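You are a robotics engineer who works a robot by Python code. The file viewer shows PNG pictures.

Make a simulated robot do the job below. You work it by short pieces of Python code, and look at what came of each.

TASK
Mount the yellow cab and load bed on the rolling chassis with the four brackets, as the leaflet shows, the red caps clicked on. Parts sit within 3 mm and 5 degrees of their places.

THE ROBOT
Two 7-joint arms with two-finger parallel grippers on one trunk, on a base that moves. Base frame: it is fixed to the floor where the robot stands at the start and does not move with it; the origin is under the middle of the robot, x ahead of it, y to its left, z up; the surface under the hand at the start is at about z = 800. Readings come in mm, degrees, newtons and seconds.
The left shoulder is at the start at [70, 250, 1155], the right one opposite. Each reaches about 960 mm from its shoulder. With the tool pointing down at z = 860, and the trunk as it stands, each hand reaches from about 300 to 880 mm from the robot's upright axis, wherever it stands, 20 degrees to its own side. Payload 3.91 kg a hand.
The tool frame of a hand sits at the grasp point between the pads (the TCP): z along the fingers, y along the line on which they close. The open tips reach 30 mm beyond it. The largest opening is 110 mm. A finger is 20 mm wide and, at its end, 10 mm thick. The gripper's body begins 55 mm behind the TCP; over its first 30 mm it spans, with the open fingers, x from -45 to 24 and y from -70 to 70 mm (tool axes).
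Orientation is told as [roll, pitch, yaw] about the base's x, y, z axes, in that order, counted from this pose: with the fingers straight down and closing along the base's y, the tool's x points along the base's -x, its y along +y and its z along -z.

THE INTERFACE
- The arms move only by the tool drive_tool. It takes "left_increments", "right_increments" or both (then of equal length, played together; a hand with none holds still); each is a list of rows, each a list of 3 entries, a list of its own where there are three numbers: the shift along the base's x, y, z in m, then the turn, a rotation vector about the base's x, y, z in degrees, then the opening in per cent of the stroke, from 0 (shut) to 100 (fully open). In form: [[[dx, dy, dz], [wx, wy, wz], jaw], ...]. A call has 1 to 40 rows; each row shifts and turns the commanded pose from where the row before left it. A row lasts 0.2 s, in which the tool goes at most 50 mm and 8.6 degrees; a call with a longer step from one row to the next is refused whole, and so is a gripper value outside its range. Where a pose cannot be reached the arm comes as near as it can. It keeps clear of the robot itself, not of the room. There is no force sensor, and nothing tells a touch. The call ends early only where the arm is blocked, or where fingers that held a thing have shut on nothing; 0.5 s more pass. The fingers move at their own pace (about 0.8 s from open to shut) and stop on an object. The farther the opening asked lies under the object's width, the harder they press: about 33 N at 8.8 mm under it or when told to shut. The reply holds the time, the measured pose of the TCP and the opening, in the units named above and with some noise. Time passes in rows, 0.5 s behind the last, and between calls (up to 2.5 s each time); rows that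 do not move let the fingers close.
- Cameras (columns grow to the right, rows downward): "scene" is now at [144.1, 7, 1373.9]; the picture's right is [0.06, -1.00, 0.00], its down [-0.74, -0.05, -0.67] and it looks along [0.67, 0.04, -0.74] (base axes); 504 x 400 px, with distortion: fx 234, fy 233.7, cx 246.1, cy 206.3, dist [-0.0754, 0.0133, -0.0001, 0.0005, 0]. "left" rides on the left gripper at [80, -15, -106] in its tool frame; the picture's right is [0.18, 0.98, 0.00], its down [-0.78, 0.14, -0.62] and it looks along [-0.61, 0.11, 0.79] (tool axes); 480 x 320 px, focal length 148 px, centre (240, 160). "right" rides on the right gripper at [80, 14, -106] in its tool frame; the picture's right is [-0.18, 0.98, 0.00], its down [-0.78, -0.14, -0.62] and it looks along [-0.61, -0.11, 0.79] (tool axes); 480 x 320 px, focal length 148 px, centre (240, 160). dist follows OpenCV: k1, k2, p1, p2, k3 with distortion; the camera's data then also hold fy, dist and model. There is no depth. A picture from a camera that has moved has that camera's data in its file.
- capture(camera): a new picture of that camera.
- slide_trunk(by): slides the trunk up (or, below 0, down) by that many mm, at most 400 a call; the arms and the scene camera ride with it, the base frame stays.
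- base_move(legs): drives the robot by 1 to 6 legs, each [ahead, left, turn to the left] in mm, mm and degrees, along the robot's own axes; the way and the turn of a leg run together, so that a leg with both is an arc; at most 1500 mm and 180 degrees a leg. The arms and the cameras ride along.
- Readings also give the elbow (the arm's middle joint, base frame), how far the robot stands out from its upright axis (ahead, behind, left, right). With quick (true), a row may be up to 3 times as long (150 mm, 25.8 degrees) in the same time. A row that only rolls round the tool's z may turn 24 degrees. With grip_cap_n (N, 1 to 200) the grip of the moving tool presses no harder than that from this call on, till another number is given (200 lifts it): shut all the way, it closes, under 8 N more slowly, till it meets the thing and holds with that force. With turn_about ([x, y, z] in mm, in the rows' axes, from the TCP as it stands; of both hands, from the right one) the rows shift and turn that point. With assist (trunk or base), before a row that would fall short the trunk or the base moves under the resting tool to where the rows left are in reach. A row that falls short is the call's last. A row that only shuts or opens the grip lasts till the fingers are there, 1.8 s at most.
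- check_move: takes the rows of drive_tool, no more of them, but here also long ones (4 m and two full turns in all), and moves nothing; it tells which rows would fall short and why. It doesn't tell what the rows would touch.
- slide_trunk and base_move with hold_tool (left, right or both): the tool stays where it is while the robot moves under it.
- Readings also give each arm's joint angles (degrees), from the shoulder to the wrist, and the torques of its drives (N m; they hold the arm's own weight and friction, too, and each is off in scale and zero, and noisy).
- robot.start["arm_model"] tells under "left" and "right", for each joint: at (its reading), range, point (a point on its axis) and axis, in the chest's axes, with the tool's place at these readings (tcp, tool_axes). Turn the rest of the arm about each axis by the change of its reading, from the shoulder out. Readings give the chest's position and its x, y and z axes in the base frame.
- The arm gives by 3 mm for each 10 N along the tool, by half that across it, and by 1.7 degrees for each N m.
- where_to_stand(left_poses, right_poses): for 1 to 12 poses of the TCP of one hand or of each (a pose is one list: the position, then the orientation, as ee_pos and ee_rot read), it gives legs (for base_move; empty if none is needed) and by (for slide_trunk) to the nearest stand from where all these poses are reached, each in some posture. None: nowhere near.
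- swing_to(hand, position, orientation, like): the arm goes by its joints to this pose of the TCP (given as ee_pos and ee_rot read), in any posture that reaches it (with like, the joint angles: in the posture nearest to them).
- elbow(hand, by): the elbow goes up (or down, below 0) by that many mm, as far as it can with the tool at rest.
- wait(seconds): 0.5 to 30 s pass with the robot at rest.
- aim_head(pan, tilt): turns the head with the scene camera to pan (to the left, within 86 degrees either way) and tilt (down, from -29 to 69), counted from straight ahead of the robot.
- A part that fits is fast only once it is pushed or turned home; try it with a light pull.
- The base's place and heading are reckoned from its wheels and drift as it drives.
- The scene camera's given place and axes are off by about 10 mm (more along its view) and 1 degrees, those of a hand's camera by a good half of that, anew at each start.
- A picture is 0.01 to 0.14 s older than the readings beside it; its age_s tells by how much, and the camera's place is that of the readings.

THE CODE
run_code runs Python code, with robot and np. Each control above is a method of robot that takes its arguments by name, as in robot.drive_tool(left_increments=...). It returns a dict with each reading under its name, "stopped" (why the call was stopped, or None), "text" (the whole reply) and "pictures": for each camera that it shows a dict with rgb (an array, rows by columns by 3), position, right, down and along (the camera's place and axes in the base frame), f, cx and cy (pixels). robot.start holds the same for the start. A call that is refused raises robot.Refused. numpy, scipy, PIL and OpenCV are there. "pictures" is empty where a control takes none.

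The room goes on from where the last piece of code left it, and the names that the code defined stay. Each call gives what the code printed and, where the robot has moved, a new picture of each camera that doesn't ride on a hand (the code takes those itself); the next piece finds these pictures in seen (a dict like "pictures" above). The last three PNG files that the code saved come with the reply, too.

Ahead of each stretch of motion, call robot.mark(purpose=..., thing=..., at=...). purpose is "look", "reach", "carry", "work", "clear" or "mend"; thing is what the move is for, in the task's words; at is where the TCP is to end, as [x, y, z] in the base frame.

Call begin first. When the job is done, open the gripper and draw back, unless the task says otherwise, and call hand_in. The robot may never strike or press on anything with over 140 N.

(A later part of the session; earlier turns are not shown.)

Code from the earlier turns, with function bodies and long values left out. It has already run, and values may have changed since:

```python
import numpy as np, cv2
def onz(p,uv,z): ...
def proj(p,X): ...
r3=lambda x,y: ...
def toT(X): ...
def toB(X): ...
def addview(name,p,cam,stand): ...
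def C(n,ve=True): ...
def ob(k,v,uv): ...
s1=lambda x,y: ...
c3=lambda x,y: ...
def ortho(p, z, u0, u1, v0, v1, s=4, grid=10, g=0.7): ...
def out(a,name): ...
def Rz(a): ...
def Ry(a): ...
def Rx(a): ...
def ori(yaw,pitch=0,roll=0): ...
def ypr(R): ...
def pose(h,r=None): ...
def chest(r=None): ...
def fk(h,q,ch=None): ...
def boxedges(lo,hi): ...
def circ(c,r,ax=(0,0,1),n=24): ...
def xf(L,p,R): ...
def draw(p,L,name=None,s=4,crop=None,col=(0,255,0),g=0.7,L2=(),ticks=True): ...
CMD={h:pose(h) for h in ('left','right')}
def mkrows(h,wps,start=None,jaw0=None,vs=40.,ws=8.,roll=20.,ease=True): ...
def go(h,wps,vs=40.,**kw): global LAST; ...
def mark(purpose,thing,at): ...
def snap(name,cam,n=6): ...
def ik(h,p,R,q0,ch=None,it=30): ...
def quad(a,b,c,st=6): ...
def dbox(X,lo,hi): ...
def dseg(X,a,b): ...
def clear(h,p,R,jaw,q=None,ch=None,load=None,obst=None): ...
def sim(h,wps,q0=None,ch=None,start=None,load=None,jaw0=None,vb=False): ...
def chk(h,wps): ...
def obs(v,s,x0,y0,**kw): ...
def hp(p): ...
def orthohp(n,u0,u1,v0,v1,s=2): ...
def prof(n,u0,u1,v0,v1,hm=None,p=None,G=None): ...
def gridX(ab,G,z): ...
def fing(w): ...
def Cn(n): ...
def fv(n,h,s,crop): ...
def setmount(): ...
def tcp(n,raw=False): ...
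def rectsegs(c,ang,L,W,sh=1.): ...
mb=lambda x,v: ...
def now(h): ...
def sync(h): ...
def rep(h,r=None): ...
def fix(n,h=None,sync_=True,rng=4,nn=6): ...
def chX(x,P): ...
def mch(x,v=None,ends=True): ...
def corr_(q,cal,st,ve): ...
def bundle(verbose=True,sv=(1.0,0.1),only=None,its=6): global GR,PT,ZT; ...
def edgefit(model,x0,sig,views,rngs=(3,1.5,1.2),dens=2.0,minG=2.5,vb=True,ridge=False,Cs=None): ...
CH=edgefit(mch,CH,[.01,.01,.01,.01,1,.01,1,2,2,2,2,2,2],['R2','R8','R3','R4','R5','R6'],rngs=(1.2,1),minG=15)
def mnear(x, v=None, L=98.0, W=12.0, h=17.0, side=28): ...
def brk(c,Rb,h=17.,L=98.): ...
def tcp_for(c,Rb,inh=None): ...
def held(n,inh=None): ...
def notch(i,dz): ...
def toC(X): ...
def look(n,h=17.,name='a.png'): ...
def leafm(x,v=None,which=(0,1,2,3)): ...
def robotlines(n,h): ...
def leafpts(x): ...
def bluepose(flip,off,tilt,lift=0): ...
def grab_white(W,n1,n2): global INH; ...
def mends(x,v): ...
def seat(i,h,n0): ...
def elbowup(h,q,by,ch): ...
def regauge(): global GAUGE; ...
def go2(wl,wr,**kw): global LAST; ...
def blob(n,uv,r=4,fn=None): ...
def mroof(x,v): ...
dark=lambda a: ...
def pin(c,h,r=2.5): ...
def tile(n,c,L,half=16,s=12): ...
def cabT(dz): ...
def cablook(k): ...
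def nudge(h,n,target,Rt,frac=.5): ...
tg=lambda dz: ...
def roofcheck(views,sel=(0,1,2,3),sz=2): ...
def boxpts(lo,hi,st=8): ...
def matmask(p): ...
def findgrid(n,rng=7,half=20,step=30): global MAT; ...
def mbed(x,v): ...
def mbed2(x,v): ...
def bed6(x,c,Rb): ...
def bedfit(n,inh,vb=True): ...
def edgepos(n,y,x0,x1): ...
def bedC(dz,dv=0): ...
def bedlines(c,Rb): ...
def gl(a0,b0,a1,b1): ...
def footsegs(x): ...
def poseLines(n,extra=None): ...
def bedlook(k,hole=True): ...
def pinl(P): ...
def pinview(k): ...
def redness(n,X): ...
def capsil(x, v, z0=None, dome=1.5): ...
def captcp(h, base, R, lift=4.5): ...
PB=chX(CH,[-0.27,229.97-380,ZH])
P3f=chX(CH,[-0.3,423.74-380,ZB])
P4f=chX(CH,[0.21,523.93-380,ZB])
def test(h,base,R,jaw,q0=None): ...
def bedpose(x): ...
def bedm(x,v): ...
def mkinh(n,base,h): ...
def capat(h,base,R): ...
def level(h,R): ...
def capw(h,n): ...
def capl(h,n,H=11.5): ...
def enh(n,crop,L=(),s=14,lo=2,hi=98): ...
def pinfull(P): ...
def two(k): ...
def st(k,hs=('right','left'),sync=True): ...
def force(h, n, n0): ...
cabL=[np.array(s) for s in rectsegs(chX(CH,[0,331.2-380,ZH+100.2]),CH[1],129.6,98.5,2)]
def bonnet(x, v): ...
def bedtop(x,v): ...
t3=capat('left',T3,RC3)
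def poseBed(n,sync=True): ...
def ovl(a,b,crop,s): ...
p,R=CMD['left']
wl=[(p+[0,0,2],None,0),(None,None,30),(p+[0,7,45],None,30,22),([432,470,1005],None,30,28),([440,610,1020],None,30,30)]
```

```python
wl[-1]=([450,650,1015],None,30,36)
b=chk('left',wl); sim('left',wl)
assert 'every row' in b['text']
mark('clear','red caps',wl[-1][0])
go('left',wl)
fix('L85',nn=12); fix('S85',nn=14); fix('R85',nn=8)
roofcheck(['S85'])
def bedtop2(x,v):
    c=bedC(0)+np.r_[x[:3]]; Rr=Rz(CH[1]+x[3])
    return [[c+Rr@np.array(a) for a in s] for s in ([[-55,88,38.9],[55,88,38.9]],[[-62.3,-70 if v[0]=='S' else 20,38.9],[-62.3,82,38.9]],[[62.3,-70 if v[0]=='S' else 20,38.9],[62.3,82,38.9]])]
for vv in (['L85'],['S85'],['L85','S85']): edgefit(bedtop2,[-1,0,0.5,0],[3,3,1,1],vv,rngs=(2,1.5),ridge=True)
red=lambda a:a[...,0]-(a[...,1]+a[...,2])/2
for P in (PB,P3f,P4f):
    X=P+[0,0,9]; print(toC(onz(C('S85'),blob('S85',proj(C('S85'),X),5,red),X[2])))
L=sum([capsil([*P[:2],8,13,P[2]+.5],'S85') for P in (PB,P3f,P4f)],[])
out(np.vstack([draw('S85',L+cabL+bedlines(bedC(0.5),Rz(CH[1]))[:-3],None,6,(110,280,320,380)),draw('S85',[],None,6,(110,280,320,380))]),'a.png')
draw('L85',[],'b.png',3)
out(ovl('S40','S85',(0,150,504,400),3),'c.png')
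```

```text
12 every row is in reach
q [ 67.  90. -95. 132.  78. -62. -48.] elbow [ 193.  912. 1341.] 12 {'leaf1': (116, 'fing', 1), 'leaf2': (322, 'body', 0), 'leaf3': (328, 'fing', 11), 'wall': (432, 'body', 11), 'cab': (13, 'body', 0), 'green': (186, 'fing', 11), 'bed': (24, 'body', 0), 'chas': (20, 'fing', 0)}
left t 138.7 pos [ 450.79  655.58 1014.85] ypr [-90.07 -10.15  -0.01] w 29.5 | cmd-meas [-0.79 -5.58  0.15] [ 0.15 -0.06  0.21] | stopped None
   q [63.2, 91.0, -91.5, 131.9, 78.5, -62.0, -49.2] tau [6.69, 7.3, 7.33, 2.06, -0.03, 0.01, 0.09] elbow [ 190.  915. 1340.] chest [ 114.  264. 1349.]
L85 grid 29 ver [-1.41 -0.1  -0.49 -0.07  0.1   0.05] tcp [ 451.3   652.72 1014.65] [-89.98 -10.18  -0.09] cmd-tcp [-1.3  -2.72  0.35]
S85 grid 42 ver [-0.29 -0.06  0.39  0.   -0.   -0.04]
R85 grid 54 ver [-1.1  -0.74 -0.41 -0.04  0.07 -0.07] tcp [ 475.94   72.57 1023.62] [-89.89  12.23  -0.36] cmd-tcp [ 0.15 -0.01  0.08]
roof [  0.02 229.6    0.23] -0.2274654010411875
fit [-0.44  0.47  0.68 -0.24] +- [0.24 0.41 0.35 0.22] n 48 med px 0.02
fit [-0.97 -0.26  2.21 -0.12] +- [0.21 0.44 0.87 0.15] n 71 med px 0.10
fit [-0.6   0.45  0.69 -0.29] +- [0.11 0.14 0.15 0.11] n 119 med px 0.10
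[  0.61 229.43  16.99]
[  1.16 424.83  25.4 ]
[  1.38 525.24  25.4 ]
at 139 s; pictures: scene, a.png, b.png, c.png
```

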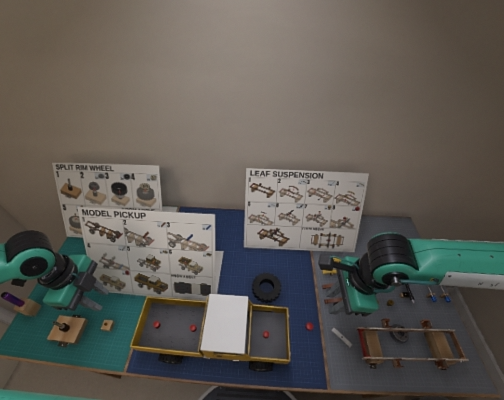

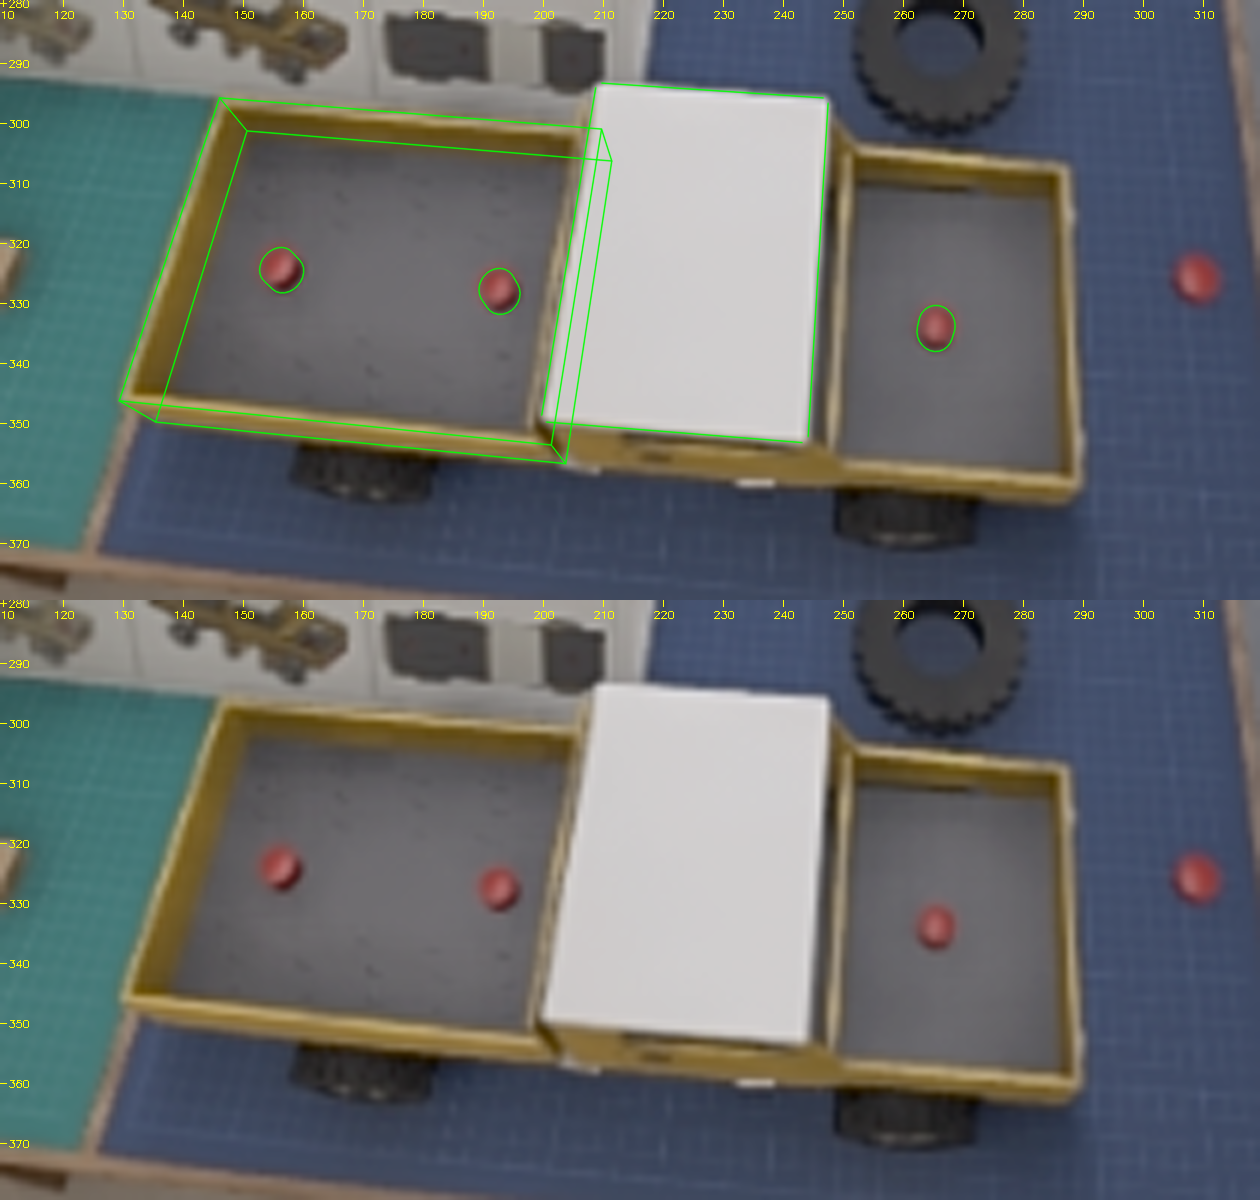

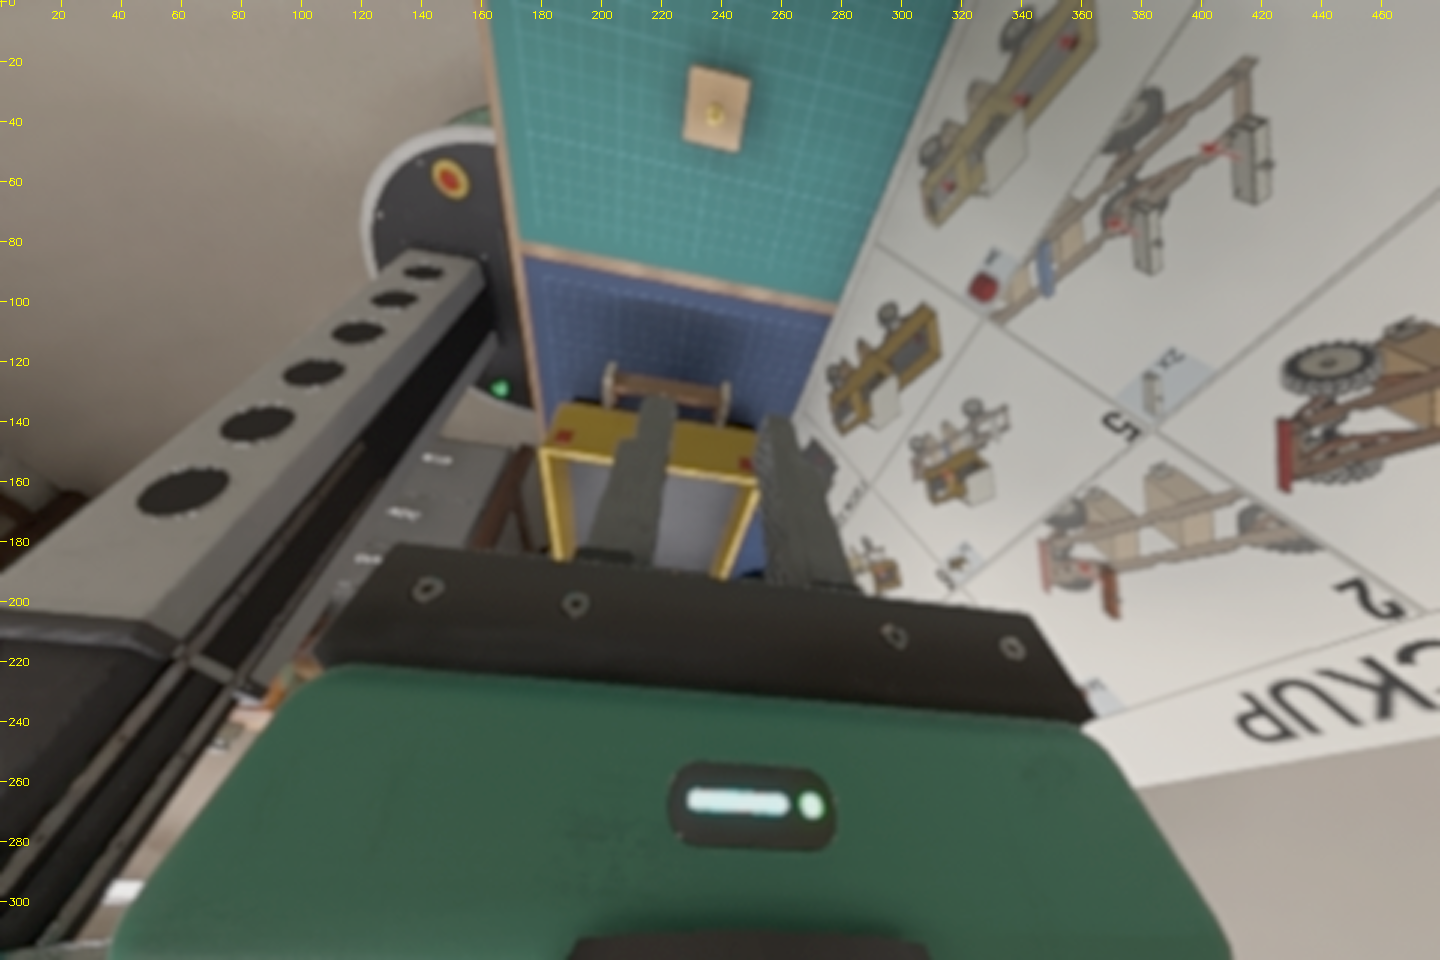

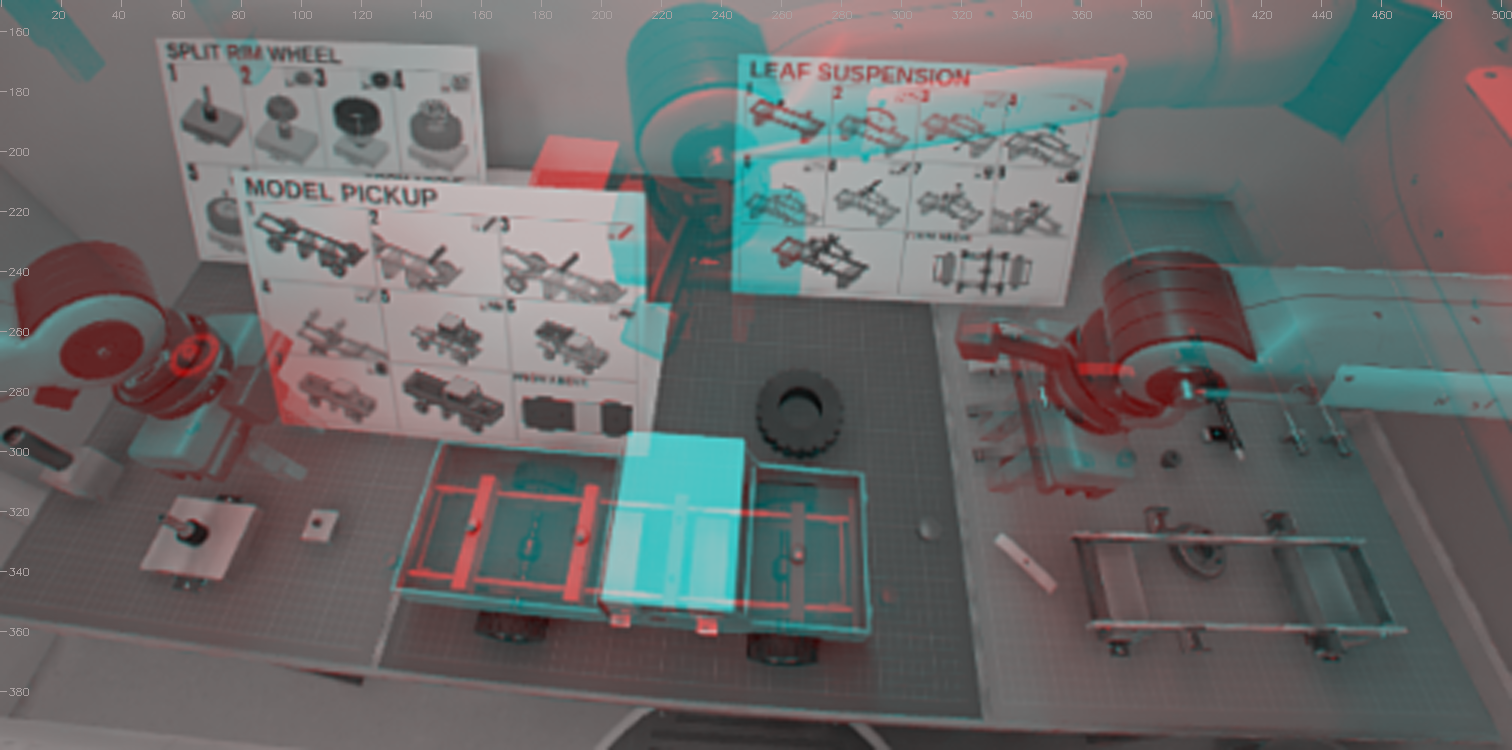

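Request:
hand_in()

```text
Handed in.
```

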